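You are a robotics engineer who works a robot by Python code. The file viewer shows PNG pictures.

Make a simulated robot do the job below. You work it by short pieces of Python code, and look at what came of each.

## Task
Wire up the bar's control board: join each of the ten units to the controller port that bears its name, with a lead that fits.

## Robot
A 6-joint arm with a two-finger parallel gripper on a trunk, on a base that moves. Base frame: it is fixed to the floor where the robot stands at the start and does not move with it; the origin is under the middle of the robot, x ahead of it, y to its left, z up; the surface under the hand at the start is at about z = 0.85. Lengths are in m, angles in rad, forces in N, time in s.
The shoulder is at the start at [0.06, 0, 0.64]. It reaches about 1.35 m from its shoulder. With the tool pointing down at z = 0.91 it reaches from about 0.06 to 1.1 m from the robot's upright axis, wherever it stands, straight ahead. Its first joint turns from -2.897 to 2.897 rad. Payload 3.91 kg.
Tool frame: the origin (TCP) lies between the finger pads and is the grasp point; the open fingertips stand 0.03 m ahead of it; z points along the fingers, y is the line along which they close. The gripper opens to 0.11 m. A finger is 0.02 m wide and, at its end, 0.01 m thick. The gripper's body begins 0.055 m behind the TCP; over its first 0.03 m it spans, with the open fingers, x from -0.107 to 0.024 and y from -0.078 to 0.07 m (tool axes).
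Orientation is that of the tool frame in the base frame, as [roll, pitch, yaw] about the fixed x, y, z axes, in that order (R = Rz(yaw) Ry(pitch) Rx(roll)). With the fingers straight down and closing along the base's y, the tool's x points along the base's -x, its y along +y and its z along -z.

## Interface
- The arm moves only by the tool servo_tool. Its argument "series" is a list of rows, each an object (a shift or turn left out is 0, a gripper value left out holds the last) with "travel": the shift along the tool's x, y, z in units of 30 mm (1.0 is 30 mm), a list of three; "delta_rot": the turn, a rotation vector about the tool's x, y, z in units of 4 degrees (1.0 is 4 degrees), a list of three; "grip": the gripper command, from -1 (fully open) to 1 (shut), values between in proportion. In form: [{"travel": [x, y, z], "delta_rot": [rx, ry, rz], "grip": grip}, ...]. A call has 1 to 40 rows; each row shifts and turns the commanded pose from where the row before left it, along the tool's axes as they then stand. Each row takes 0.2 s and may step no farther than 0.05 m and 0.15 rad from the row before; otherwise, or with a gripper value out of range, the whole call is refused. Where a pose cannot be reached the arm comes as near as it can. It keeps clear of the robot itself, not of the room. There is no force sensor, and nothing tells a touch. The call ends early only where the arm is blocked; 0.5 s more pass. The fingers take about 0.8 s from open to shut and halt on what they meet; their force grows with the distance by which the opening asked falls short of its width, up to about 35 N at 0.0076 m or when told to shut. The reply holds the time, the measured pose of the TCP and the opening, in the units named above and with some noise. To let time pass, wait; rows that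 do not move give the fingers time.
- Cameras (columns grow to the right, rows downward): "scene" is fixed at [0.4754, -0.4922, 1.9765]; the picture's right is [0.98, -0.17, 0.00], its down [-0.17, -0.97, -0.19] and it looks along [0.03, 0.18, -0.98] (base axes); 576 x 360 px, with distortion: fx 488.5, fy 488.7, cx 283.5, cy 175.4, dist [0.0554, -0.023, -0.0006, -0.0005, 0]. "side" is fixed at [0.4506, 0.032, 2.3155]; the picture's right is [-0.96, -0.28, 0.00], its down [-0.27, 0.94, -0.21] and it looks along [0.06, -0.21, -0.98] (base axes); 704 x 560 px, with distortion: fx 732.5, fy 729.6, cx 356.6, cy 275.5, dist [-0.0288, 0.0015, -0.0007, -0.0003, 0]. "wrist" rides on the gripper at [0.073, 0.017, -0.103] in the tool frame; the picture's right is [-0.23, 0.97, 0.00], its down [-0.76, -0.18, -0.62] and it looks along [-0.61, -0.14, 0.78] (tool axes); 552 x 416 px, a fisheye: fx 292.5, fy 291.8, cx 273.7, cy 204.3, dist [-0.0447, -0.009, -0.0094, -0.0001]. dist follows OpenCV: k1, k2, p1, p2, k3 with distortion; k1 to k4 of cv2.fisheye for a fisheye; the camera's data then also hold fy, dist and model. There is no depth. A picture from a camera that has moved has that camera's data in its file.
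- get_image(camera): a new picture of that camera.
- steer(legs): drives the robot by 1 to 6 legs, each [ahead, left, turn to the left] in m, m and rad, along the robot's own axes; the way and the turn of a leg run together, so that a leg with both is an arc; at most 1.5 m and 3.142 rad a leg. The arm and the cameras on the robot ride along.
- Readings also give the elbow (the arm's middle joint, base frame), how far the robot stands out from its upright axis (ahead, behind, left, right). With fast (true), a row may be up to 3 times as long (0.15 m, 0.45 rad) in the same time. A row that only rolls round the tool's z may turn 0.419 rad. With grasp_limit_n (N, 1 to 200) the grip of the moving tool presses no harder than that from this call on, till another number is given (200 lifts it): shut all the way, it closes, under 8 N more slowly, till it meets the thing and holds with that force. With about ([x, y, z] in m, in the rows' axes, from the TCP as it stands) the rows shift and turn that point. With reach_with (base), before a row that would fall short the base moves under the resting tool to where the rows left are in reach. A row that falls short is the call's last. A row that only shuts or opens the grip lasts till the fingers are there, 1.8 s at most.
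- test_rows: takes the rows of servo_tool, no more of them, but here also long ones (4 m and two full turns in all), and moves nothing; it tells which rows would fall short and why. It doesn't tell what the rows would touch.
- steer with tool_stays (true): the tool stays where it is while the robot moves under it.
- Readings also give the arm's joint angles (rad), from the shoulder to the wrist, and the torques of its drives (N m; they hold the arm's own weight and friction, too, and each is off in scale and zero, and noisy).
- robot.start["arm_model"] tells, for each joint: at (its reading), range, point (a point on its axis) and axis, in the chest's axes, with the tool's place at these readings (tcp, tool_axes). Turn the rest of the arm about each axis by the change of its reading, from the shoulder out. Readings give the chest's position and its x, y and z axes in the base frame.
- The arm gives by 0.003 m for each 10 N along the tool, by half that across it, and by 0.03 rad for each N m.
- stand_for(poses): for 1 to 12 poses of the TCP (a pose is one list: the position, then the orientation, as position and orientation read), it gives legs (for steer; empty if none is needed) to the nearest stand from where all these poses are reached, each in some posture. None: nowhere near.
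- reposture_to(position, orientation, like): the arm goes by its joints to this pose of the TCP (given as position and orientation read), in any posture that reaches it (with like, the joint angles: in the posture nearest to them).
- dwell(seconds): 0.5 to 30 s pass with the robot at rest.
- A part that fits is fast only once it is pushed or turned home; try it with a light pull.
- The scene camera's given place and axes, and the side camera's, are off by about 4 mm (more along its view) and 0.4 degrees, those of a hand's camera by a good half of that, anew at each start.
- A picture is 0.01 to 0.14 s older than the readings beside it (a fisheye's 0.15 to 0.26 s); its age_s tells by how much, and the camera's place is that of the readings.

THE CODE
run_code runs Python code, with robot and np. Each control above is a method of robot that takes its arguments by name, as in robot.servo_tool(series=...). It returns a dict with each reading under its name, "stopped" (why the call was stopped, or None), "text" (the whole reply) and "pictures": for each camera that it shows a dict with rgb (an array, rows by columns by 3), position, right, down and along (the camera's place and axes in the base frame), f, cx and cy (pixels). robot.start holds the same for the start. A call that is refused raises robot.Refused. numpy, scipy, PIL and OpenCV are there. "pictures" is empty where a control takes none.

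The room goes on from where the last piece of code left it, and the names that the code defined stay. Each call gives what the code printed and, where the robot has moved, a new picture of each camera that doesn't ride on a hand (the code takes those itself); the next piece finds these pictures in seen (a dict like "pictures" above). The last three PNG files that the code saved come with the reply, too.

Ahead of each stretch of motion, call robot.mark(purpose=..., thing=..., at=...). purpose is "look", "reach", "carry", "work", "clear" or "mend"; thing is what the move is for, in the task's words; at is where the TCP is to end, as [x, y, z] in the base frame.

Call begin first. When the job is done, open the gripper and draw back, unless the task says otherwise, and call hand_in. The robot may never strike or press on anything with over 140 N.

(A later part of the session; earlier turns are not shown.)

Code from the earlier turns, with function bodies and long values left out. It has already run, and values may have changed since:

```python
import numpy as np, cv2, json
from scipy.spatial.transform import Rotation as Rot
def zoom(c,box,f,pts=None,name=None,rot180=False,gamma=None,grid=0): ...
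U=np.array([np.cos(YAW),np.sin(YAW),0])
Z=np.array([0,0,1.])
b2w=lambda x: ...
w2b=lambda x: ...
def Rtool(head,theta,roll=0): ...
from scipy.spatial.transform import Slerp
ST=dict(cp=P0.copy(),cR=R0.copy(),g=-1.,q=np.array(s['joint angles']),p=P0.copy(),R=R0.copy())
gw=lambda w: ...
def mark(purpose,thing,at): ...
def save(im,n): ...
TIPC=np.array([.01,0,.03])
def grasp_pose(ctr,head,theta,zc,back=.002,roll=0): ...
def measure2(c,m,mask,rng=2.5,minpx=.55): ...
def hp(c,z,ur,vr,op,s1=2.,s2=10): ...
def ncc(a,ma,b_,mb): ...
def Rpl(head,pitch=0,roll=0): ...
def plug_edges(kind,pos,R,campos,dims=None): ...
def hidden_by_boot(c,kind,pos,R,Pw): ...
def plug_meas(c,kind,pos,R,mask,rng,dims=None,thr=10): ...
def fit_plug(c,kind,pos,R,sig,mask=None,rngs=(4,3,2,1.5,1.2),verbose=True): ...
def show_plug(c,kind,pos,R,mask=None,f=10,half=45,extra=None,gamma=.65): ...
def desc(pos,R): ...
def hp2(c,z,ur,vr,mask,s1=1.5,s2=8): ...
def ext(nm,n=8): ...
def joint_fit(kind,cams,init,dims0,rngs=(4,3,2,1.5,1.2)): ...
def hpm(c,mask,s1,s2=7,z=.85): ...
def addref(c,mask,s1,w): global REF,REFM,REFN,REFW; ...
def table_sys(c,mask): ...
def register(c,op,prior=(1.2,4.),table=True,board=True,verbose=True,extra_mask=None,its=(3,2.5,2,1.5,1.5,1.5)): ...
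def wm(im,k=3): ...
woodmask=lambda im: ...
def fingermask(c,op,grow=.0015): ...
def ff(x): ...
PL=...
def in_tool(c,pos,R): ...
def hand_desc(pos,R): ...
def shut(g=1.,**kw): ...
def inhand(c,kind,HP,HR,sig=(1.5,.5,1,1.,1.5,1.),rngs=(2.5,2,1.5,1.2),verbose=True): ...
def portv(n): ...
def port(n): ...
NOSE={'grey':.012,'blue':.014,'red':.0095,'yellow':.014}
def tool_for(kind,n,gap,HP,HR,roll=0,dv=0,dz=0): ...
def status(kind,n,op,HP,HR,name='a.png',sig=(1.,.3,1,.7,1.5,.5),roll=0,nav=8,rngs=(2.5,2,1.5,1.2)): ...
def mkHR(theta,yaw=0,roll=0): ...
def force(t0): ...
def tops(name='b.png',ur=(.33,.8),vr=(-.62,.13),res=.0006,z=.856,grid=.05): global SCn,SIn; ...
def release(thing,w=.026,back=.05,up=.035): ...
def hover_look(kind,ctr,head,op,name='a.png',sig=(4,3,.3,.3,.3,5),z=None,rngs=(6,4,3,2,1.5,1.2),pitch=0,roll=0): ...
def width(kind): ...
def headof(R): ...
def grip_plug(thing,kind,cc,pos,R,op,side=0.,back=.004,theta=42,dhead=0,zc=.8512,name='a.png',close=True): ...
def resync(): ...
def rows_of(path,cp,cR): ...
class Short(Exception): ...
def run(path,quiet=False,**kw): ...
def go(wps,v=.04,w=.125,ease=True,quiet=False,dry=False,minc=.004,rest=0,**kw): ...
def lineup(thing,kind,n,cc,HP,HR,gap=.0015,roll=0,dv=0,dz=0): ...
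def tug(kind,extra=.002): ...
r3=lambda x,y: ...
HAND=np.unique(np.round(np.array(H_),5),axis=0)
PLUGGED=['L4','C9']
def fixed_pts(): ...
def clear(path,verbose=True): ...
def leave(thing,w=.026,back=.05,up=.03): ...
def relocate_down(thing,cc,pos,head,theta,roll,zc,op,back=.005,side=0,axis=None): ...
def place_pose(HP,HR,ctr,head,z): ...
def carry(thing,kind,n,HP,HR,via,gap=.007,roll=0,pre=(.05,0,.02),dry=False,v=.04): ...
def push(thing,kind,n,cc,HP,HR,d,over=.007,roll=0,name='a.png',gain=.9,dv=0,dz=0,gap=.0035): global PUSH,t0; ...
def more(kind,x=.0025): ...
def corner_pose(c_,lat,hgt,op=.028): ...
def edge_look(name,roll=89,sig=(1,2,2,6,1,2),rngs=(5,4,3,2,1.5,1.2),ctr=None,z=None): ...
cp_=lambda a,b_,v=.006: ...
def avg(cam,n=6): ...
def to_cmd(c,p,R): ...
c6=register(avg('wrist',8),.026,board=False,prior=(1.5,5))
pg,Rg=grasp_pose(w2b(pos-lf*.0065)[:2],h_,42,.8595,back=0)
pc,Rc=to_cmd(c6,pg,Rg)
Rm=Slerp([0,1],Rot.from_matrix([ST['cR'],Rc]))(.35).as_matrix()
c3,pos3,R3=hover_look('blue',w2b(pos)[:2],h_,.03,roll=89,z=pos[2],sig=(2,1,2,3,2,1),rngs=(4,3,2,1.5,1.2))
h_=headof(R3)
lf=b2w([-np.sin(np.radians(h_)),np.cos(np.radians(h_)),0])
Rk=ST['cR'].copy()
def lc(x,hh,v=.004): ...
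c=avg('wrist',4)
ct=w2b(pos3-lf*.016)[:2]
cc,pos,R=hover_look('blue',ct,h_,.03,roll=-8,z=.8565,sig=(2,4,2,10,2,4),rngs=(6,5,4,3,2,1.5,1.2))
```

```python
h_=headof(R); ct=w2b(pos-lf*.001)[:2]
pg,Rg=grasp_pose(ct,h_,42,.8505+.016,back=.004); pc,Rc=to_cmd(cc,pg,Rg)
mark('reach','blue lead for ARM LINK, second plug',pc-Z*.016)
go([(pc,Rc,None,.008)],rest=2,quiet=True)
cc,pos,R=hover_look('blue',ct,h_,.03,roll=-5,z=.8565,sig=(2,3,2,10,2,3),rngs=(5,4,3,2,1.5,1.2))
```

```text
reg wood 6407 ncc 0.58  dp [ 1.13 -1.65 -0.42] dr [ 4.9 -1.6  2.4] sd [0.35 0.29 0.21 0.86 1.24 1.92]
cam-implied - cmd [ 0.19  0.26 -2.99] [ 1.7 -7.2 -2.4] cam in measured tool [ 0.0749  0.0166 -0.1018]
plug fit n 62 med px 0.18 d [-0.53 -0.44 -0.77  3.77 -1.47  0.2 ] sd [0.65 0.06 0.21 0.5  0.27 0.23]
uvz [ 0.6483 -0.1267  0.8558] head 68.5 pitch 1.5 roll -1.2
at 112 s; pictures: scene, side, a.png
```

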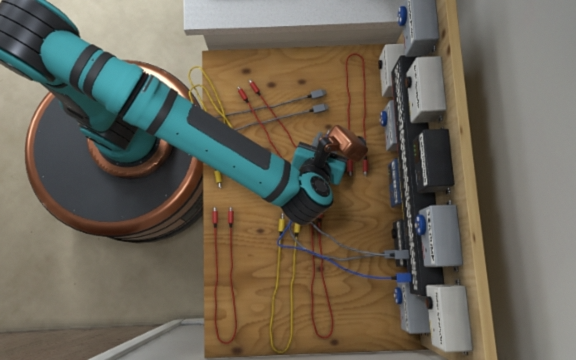

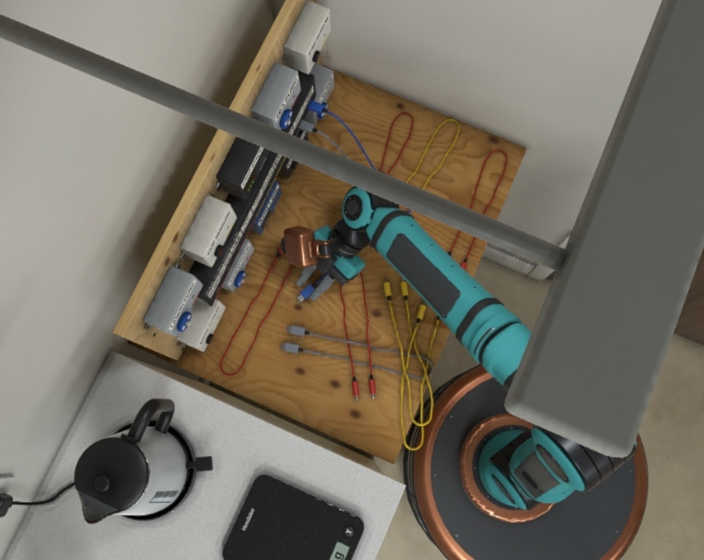

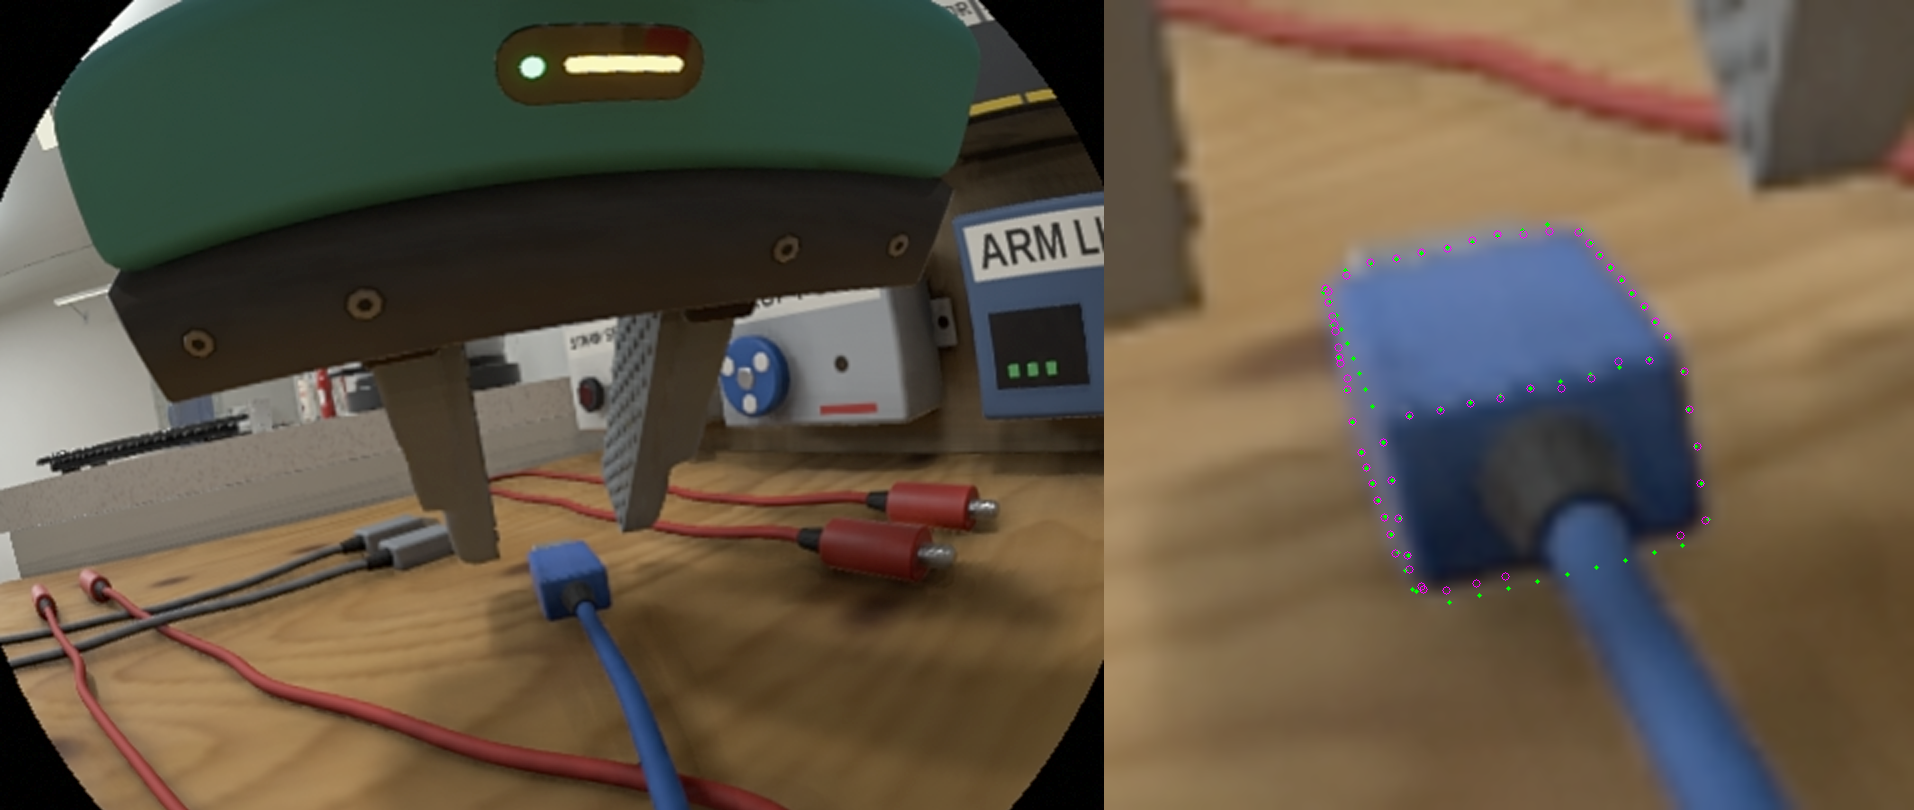

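```python
def grip_plug(thing,kind,cc,pos,R,op,side=0.,back=.004,theta=42,dhead=0,clr=.0012,name='a.png',roll=0):
    h_=headof(R); ctr=w2b(pos)[:2]+side*np.array([-np.sin(np.radians(h_)),np.cos(np.radians(h_))])
    hz=PL[kind]['box'][2]/2 if 'box' in PL[kind] else .006
    pg,Rg=grasp_pose(ctr,h_+dhead,theta,min(pos[2]-hz,.8508)+clr,back=back,roll=roll); pc,Rc=to_cmd(cc,pg,Rg)
    mark('reach',thing,pc)
    w=[(pc+Z*.018,Rc,gw(op) if abs(op-ST['open'])>.003 else None)] if ST['cp'][2]>pc[2]+.024 else []
    go(w+[(pc,Rc,None,.012)],quiet=True)
    HP=(pos-pg)@Rg; HP[1]=0; HR=mkHR(theta+.3)
    shut()
    c=avg('wrist',8); HP1,HR1,im=inhand(c,kind,HP,HR,(1.,.2,1.2,.5,.7,.3),rngs=(4,3,2,1.5,1.2)); print('expected',(HP*1e3).round(1)); save(im,name)
    return HP1,HR1
HP0,HR0=grip_plug('blue lead for ARM LINK, second plug','blue',cc,pos,R,.03,name='b.png')
assert abs(ST['open']-.016)<.0012
BIAS=np.array([-.001,.0005,-.001])
carry('blue lead plug to the ARM LINK unit','blue','L3',HP0,HR0,[(ST['cp']+Z*.035,Rtool(62,42),None),(b2w([.65,-.21,.945]),Rtool(25,42),None)],pre=(.04,.005,.012),v=.03)
cc,HP,HR,d=status('blue','L3',.016,HP0,HR0,sig=(.5,.2,.7,.4,.7,.3))
```

```text
opening 0.0159 t 113.0 None
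plug fit n 35 med px 0.21 d [ 0.38  0.28 -0.94  0.13 -0.58  0.03] sd [0.66 0.09 0.17 0.41 0.23 0.27]
in hand: ctr [ 4.46  0.28 30.91]  theta 42.88 yaw 0.03
expected [ 4.  0. 30.]
rows 17 max dq 0.13 min|q6| 0.53 bad 0 q end [ 0.62  0.03  0.    1.94  0.74  0.53 -1.01]
clear wall 0.249 table 0.035 face 0.037 counter 0.278 plugs/knobs 0.055
t 116.5 tcp(b) [ 0.7304 -0.2648  0.9202] err mm [ 0.   0.6 -1.1] rot mrad [-4.9 -3.7 -1.9] open 0.0158
reg edges 247 med 0.067  dp [-1.31  0.06 -1.18] dr [ 1.4  0.9 -1.1] sd [0.07 0.14 0.24 0.23 1.29 0.58]
plug fit n 19 med px 0.20 d [ 0.02  0.12  0.15 -0.13 -1.55 -0.04] sd [0.46 0.1  0.14 0.38 0.29 0.28]
in hand: ctr [ 4.33  0.4  30.82]  theta 44.43 yaw -0.01
tip - port mm [-6.16  0.5  -0.49] | uvz [ 0.7499 -0.2642  0.8947] head -0.1 pitch 1.7 roll -0.4
cam-implied - cmd [-0.24  1.02 -2.48] [-4.1 -2.9 -0.6] cam in measured tool [ 0.074   0.0172 -0.1024]
at 117 s; pictures: scene, side, b.png, a.png
```

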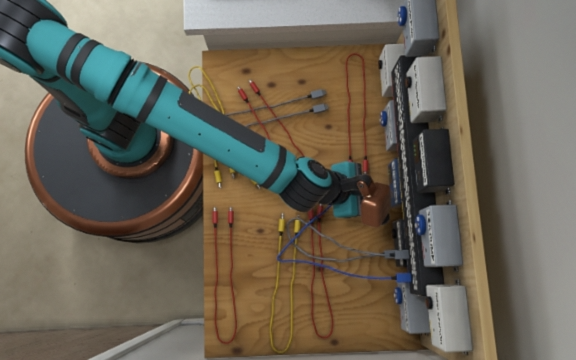

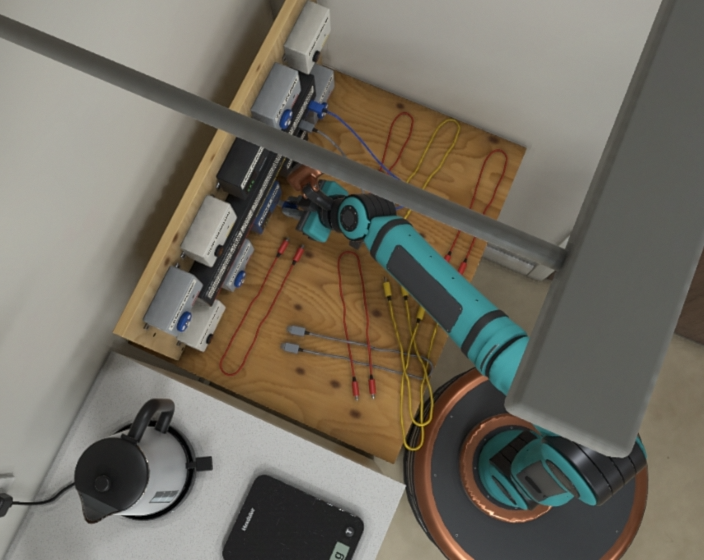

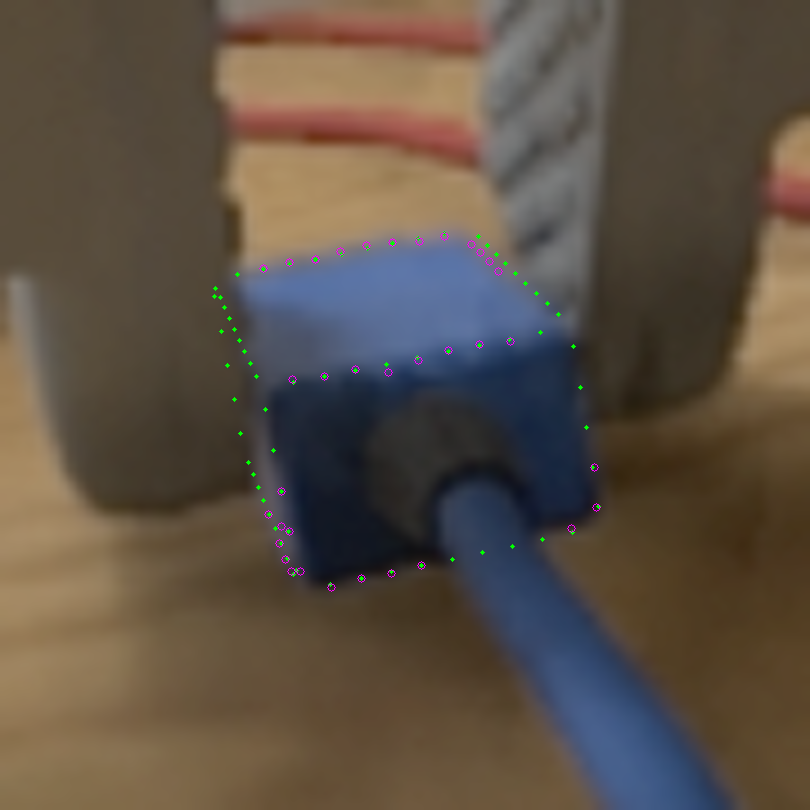

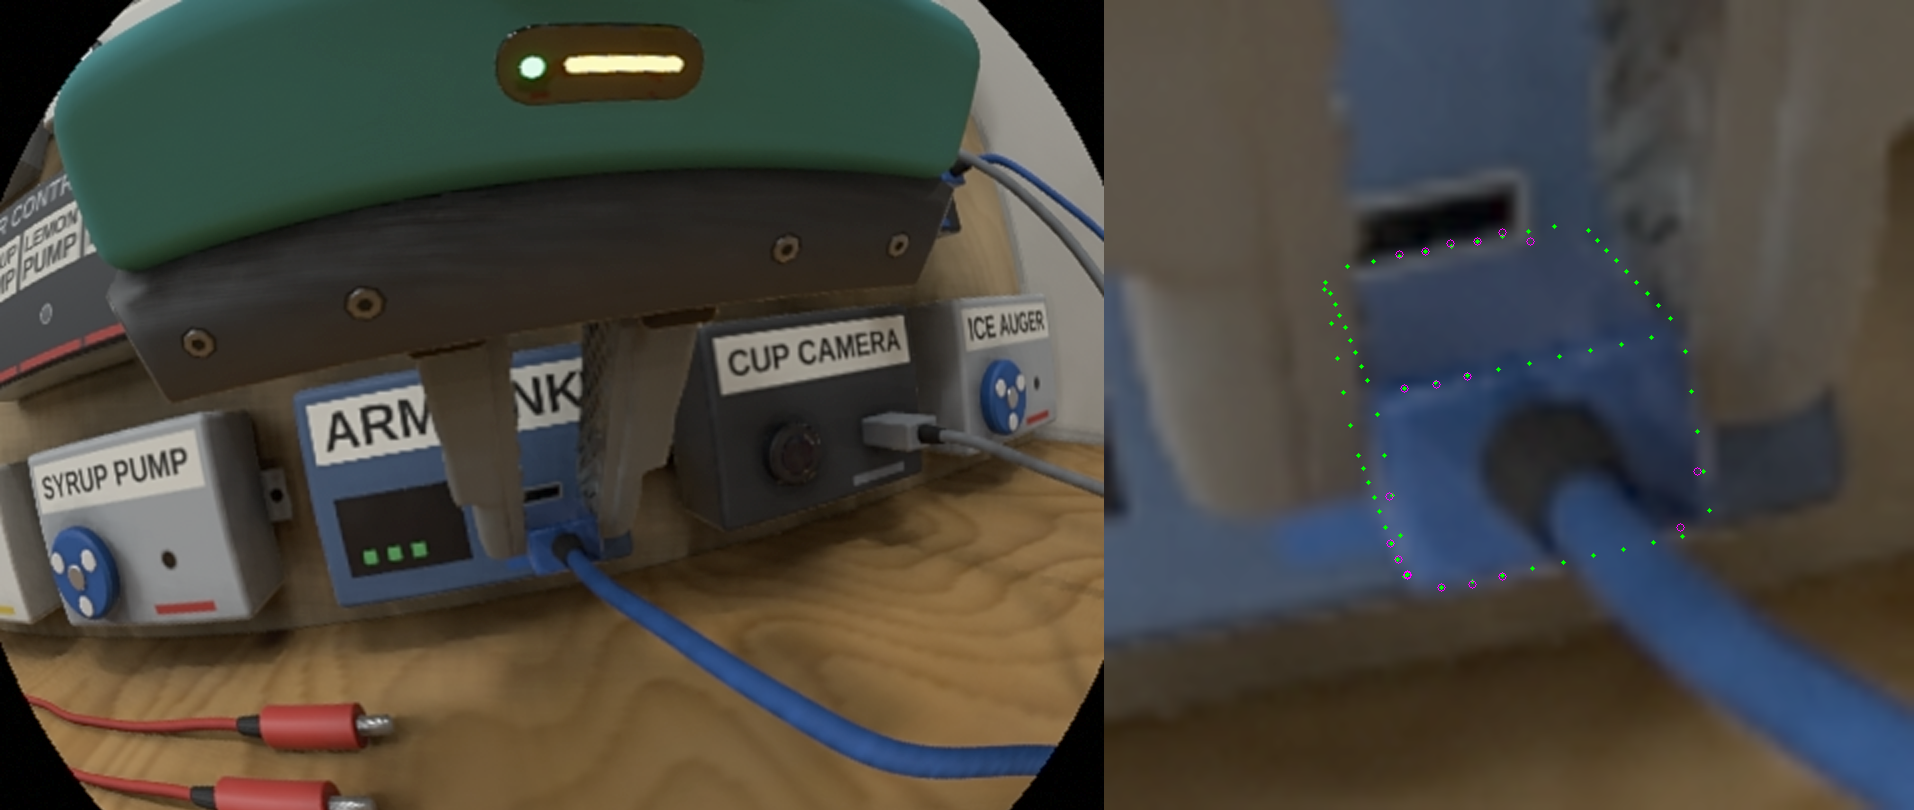

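```python
HP,HR=HP0.copy(),mkHR(43.2)
def seat(thing,kind,n,cc,HP,HR,d,roll=0,over=.0085,**kw):
    c2,HP2,HR2,d2=push(thing,kind,n,cc,HP,HR,d,over=over,roll=roll,**kw)
    gap=NOSE[kind]*1e3-d2[0]
    if gap<2.0 and PUSH['lag']>.0062: tug(kind,.0025); return True
    print('not yet proven home'); return False
ok=seat('blue lead plug into the ARM LINK unit','blue','L3',cc,HP,HR,d)
```

```text
reg edges 250 med 0.067  dp [-0.62  0.28 -0.22] dr [-3.   0.9 -0.5] sd [0.05 0.11 0.18 0.2  1.07 0.51]
plug fit n 17 med px 0.27 d [ 0.03  0.01 -0.2  -0.06 -0.14 -0.07] sd [0.39 0.09 0.2  0.39 0.57 0.28]
in hand: ctr [ 4.58  0.29 31.07]  theta 43.34 yaw -0.07
tip - port mm [12.46 -0.14 -0.  ] | uvz [ 0.7685 -0.2648  0.8964] head -0.0 pitch -0.8 roll -0.1
cam-implied - cmd [-7.88  0.82 -1.43] [-4.6 14.   0.4] cam in measured tool [ 0.0736  0.0178 -0.1029]
body front to face mm -0.5  lag mm 7.6 force [20.8 -1.9  0.3]
light pull: hand came back 0.5 mm force [-3.2  1.2  0.2]
at 120 s; pictures: scene, side, a.png
```

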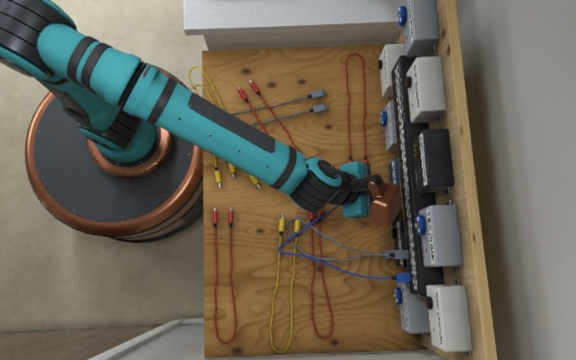

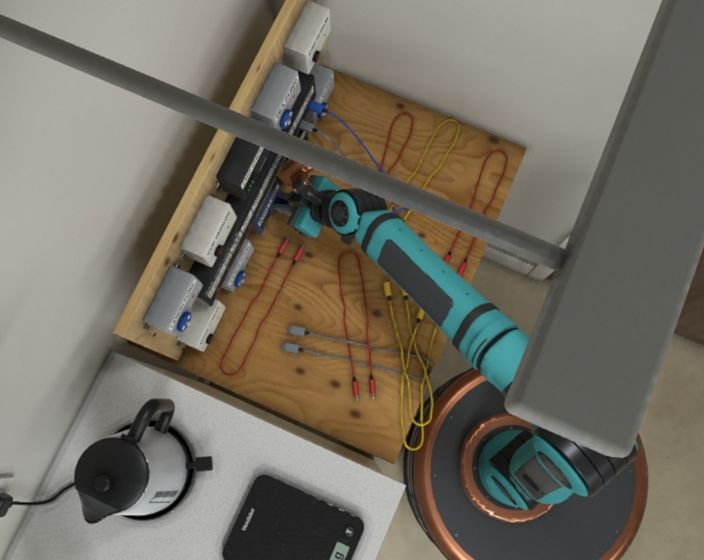

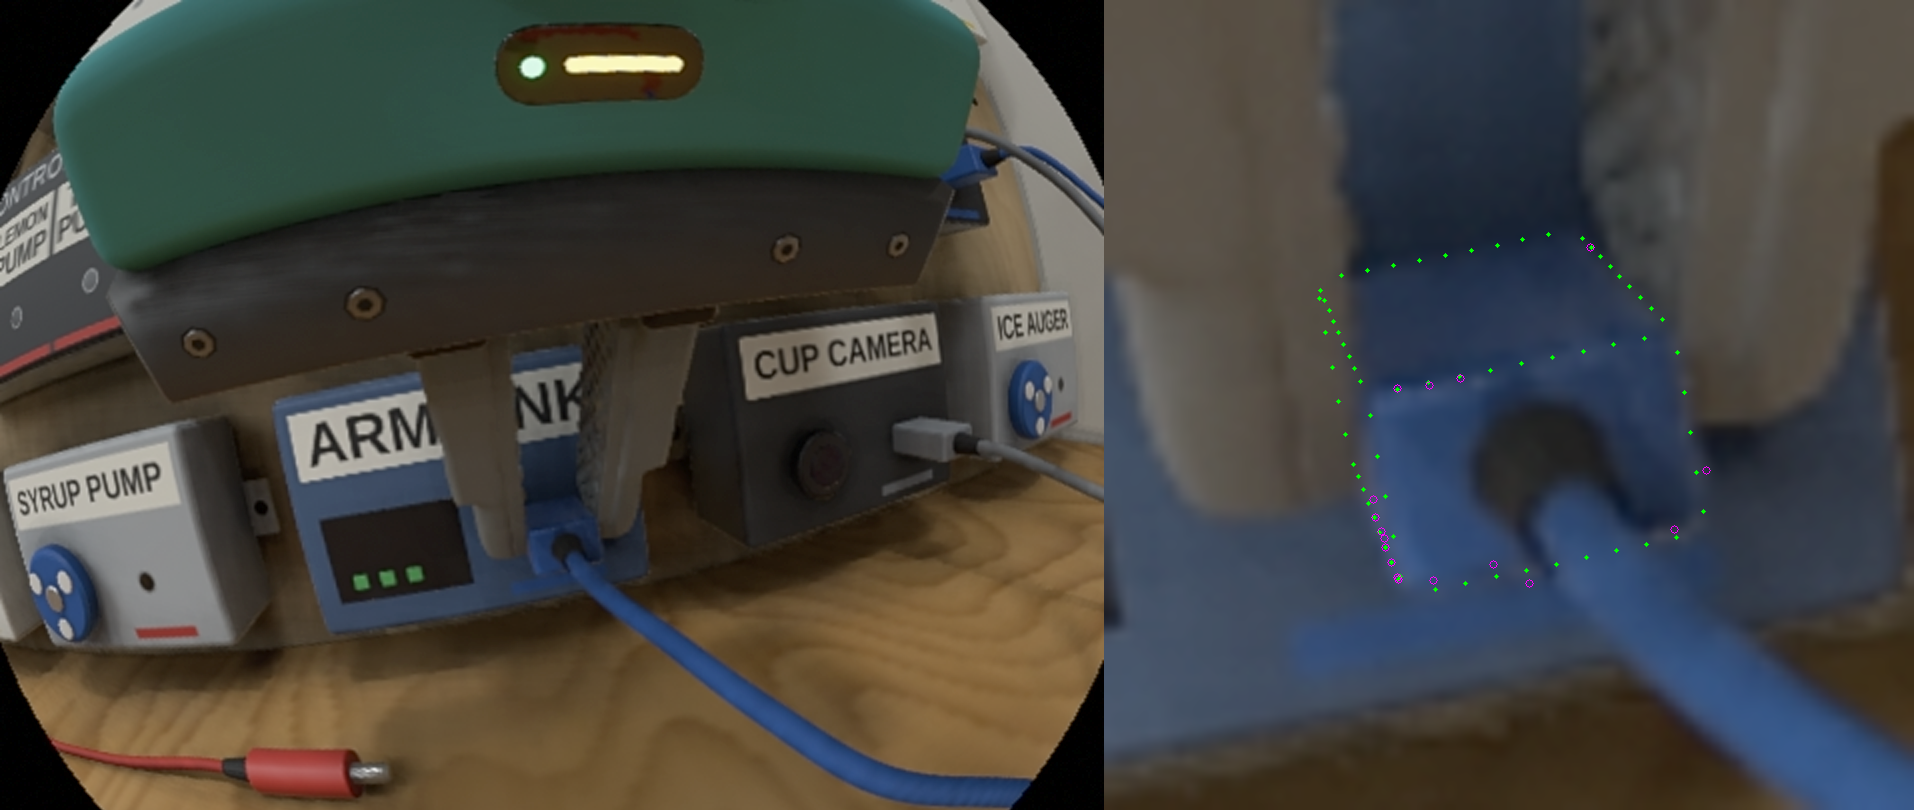

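```python
import inspect
print(PLUGGED, ST['open'], w2b(ST['cp']))
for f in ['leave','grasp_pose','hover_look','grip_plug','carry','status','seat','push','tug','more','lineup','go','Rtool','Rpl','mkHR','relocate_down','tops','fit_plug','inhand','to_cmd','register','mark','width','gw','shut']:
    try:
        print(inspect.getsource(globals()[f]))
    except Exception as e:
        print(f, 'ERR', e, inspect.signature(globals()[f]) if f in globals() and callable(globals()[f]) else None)
```

```text
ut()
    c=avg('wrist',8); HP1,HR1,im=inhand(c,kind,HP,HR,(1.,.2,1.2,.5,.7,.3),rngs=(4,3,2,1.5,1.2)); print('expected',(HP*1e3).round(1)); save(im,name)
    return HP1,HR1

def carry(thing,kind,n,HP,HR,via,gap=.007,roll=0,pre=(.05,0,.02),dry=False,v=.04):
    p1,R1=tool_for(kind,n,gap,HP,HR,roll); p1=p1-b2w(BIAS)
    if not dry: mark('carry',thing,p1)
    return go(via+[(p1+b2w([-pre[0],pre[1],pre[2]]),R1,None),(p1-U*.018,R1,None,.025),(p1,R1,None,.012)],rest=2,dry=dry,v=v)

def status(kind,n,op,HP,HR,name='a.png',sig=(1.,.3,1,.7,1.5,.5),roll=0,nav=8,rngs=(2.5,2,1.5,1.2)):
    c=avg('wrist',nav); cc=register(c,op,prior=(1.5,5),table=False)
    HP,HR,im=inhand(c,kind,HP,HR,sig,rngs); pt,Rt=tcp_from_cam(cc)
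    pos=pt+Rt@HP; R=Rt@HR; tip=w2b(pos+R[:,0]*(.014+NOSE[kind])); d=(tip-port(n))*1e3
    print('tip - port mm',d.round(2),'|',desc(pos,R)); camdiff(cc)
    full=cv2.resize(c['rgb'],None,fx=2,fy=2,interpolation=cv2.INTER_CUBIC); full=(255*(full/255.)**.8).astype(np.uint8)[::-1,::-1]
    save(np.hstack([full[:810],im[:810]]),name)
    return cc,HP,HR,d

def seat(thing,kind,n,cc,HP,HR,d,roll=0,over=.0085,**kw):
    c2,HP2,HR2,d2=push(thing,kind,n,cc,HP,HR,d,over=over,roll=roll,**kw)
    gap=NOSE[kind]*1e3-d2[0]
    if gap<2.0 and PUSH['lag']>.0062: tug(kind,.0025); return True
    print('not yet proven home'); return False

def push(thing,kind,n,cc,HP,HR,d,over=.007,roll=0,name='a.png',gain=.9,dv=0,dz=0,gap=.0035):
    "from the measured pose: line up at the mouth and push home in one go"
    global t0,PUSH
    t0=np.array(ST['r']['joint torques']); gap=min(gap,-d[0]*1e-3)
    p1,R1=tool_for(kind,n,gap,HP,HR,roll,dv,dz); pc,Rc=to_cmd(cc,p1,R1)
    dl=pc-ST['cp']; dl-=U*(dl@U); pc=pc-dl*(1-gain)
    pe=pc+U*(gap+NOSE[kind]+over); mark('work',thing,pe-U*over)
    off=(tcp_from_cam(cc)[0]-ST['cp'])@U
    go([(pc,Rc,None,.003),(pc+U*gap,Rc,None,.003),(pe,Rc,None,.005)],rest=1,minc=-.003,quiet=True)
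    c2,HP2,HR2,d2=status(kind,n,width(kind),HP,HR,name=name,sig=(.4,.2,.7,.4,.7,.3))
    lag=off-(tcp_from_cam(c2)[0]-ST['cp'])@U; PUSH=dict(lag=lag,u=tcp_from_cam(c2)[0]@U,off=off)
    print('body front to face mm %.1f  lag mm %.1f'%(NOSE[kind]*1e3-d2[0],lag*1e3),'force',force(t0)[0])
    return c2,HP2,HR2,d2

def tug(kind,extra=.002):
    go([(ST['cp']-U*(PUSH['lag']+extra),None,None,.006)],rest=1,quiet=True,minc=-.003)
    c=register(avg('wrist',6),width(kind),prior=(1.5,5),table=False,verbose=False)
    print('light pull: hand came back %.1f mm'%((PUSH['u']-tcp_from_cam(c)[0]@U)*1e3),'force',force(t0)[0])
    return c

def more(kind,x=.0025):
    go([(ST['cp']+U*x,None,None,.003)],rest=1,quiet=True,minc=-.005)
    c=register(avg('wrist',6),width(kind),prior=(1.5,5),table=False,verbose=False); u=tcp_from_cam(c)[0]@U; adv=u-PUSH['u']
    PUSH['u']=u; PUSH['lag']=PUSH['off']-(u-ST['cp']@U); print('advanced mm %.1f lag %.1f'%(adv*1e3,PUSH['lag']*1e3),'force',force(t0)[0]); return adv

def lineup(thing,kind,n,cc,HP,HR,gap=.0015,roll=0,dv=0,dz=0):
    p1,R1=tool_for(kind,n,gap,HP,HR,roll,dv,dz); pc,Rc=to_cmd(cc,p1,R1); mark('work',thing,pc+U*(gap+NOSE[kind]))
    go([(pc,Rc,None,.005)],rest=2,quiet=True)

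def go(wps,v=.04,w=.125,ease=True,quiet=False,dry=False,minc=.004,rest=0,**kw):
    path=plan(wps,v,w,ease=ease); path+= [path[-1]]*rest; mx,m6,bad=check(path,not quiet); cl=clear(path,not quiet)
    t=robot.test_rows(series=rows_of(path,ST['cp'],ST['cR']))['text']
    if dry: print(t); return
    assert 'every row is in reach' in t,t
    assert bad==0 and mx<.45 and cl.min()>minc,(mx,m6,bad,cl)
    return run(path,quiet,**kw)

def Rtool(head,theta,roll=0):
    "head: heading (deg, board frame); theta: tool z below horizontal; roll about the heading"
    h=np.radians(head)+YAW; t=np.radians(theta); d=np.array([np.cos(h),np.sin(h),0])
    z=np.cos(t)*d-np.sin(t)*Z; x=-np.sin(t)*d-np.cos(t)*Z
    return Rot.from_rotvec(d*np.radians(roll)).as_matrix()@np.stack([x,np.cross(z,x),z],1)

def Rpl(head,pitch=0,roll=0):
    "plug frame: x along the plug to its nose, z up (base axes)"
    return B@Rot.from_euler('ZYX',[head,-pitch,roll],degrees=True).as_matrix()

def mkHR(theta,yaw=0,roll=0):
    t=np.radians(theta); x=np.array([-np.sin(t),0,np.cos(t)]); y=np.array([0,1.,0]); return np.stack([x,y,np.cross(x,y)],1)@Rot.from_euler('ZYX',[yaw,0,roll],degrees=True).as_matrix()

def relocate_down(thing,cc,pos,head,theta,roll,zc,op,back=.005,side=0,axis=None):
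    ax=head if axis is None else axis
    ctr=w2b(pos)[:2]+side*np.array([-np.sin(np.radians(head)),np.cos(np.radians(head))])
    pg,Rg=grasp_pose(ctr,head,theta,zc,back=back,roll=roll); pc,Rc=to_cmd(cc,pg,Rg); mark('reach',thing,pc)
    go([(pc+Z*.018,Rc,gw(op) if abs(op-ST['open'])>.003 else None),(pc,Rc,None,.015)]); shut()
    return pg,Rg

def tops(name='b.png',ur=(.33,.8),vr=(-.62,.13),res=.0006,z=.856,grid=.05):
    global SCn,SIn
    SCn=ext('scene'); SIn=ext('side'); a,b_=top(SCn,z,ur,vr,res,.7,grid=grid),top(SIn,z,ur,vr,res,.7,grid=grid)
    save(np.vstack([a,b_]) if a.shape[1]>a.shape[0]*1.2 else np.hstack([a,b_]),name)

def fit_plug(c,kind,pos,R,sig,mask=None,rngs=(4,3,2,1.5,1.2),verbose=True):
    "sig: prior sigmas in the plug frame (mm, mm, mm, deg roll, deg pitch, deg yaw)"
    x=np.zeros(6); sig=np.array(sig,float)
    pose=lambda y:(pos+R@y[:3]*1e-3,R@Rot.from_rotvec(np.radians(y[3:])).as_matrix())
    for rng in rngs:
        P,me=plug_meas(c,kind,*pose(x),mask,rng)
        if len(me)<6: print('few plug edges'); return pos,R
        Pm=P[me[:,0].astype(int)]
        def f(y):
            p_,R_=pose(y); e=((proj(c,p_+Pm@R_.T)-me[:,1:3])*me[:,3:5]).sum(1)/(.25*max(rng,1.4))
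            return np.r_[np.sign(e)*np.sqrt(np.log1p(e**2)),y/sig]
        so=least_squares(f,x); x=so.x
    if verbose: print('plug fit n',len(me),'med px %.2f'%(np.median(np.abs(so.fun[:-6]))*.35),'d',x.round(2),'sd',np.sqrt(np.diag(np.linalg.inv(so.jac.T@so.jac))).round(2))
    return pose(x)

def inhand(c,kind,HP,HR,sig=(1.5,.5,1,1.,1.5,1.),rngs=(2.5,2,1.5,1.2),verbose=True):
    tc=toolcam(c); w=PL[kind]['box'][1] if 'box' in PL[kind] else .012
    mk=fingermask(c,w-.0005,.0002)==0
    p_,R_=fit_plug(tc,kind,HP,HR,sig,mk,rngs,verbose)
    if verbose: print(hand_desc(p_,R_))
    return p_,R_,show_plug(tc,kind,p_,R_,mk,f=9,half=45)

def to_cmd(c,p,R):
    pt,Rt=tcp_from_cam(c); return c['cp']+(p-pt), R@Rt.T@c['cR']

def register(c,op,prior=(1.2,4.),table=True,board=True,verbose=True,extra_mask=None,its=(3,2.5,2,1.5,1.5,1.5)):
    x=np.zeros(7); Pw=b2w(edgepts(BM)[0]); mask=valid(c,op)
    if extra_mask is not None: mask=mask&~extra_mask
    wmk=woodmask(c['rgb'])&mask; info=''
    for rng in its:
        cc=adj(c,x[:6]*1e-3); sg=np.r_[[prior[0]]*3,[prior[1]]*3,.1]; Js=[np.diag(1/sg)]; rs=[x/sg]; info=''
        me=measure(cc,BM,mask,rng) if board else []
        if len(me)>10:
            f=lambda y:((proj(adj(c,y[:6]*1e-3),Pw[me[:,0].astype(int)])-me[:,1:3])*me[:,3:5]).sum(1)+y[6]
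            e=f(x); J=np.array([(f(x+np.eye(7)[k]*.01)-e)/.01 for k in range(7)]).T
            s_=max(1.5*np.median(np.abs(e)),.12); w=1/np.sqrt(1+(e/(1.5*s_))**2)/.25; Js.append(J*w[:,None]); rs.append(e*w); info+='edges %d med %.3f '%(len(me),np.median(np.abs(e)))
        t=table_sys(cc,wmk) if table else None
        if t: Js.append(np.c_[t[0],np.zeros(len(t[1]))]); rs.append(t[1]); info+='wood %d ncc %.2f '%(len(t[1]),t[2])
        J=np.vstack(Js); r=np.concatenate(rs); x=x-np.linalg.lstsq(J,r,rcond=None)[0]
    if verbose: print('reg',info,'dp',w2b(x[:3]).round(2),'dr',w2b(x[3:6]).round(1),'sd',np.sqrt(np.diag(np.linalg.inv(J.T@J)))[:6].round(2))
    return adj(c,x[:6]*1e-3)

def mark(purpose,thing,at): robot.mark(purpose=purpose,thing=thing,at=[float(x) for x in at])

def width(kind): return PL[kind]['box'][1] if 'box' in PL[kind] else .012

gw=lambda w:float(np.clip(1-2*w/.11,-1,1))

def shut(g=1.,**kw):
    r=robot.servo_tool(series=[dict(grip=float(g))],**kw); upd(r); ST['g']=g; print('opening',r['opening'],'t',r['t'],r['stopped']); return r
at 120 s; pictures: none, as the robot has not moved
```

```python
print(PLUGGED, ST['open'], w2b(ST['cp']), ST['q'].round(2))
print(PL,NOSE)
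tops('b.png')
```

```text
['L4', 'C9', 'C10'] 0.0155 [ 0.7471 -0.2659  0.9227] [ 0.61  0.05  0.    1.91  0.72  0.53 -0.98]
{'grey': {'box': (0.028, 0.016, 0.009)}, 'blue': {'box': (0.028, 0.0164, 0.0113)}, 'red': {'r': 0.006, 'L': 0.028}, 'yellow': {'r': 0.006, 'L': 0.028}} {'grey': 0.011, 'blue': 0.012, 'red': 0.0095, 'yellow': 0.014}
at 120 s; pictures: b.png
```

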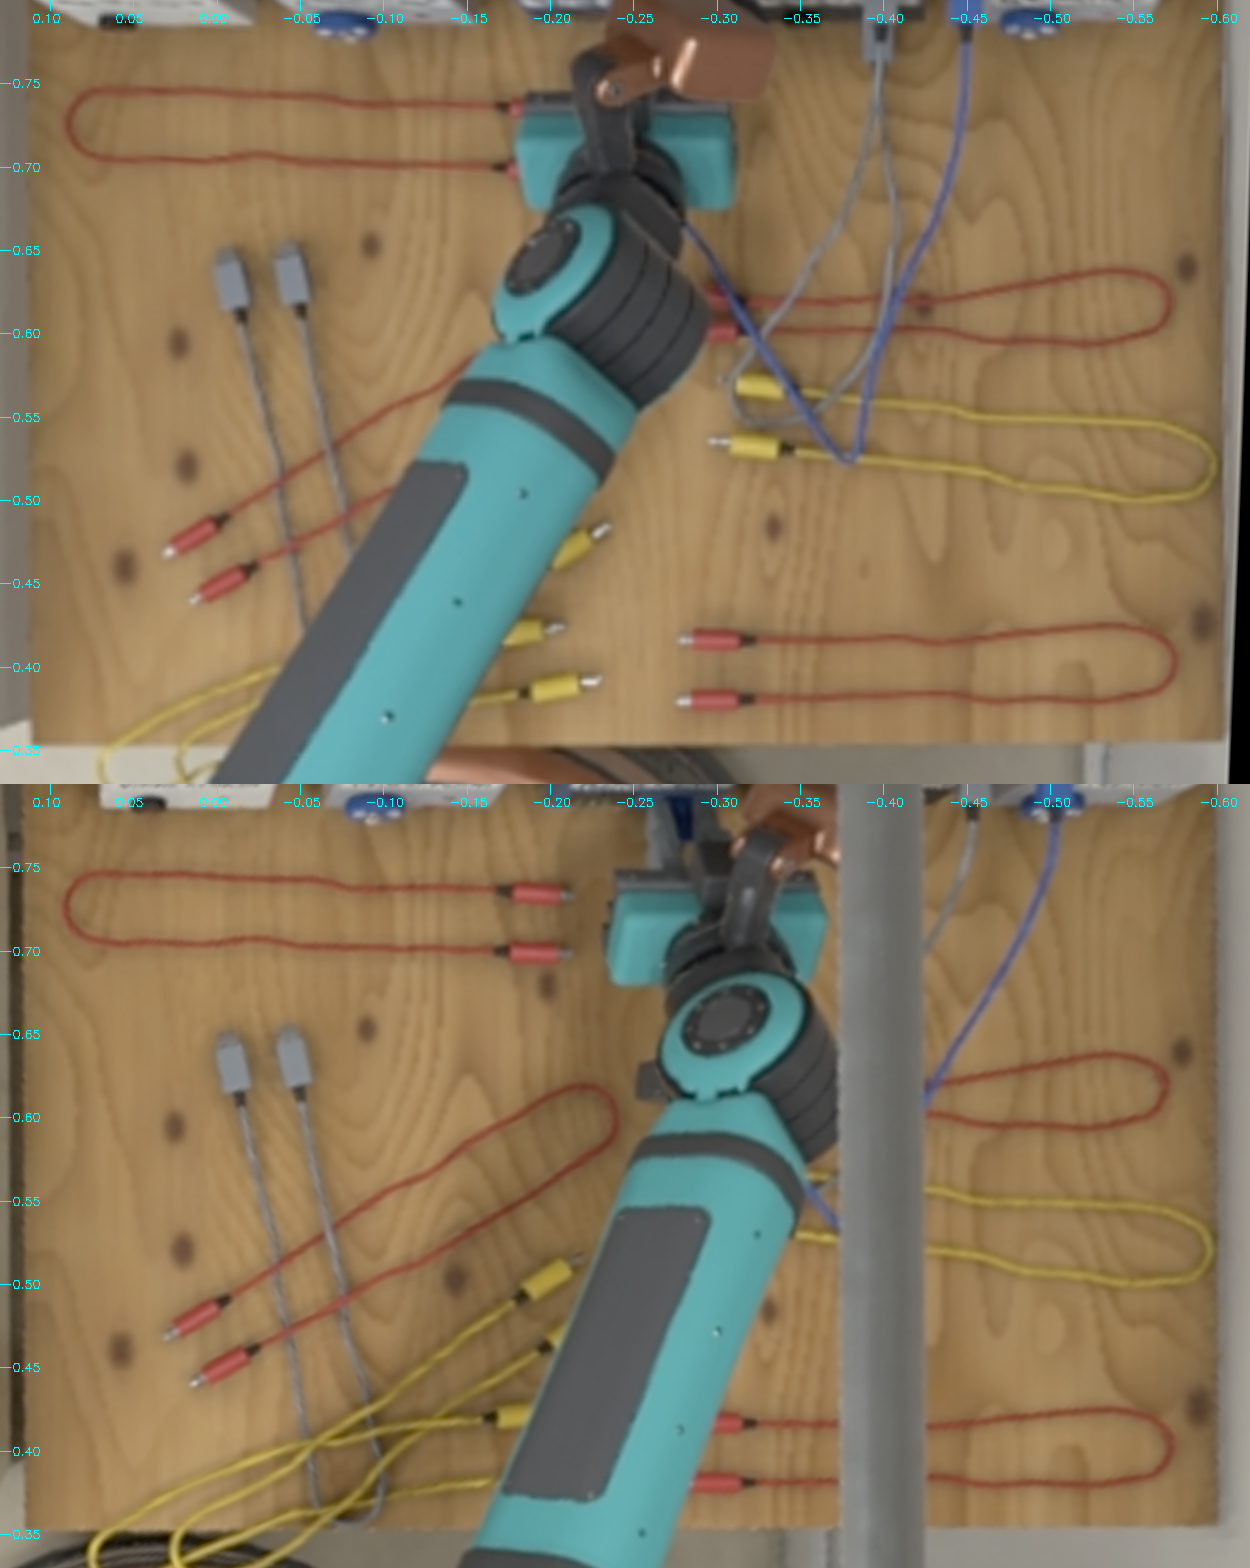

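```python
def up(im,f): return cv2.resize(im,None,fx=f,fy=f,interpolation=cv2.INTER_CUBIC)
save(up(SCn['rgb'],2.4),'a.png'); save(up(SIn['rgb'],2),'b.png')
c=avg('wrist',4); save(up(c['rgb'],2)[::-1,::-1],'c.png')
np.set_printoptions(suppress=True,linewidth=200)
print(HAND.shape, TIPC); print(HAND.round(3)[:200:3])
```

```text
(132, 4) [0.01 0.   0.03]
[[-0.108 -0.051 -0.122  0.003]
 [-0.107 -0.05  -0.084  0.003]
 [-0.103 -0.019 -0.101  0.003]
 [-0.1   -0.003 -0.09   0.003]
 [-0.095 -0.039 -0.106  0.003]
 [-0.095 -0.031 -0.09   0.003]
 [-0.091 -0.06  -0.113  0.003]
 [-0.09   0.    -0.137  0.015]
 [-0.085 -0.027 -0.092  0.003]
 [-0.083 -0.027 -0.088  0.003]
 [-0.08  -0.028 -0.113  0.003]
 [-0.079 -0.064 -0.083  0.003]
 [-0.074 -0.084 -0.091  0.003]
 [-0.072 -0.062 -0.064  0.01 ]
 [-0.07  -0.023 -0.089  0.003]
 [-0.065 -0.052 -0.115  0.003]
 [-0.06   0.    -0.135  0.012]
 [-0.055 -0.077 -0.096  0.003]
 [-0.023 -0.056 -0.075  0.002]
 [-0.023 -0.042 -0.092  0.002]
 [-0.023 -0.028 -0.108  0.002]
 [-0.023 -0.028 -0.058  0.002]
 [-0.023 -0.014 -0.075  0.002]
 [-0.023  0.    -0.092  0.002]
 [-0.023  0.014 -0.108  0.002]
 [-0.023  0.014 -0.058  0.002]
 [-0.023  0.028 -0.075  0.002]
 [-0.023  0.042 -0.092  0.002]
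 [-0.023  0.056 -0.108  0.002]
 [-0.023  0.056 -0.058  0.002]
 [ 0.     0.    -0.125  0.04 ]
 [ 0.023 -0.056 -0.075  0.002]
 [ 0.023 -0.042 -0.092  0.002]
 [ 0.023 -0.028 -0.108  0.002]
 [ 0.023 -0.028 -0.058  0.002]
 [ 0.023 -0.014 -0.075  0.002]
 [ 0.023  0.    -0.092  0.002]
 [ 0.023  0.014 -0.108  0.002]
 [ 0.023  0.014 -0.058  0.002]
 [ 0.023  0.028 -0.075  0.002]
 [ 0.023  0.042 -0.092  0.002]
 [ 0.023  0.056 -0.108  0.002]
 [ 0.023  0.056 -0.058  0.002]
 [ 0.081  0.017 -0.097  0.004]]
at 120 s; pictures: a.png, b.png, c.png
```

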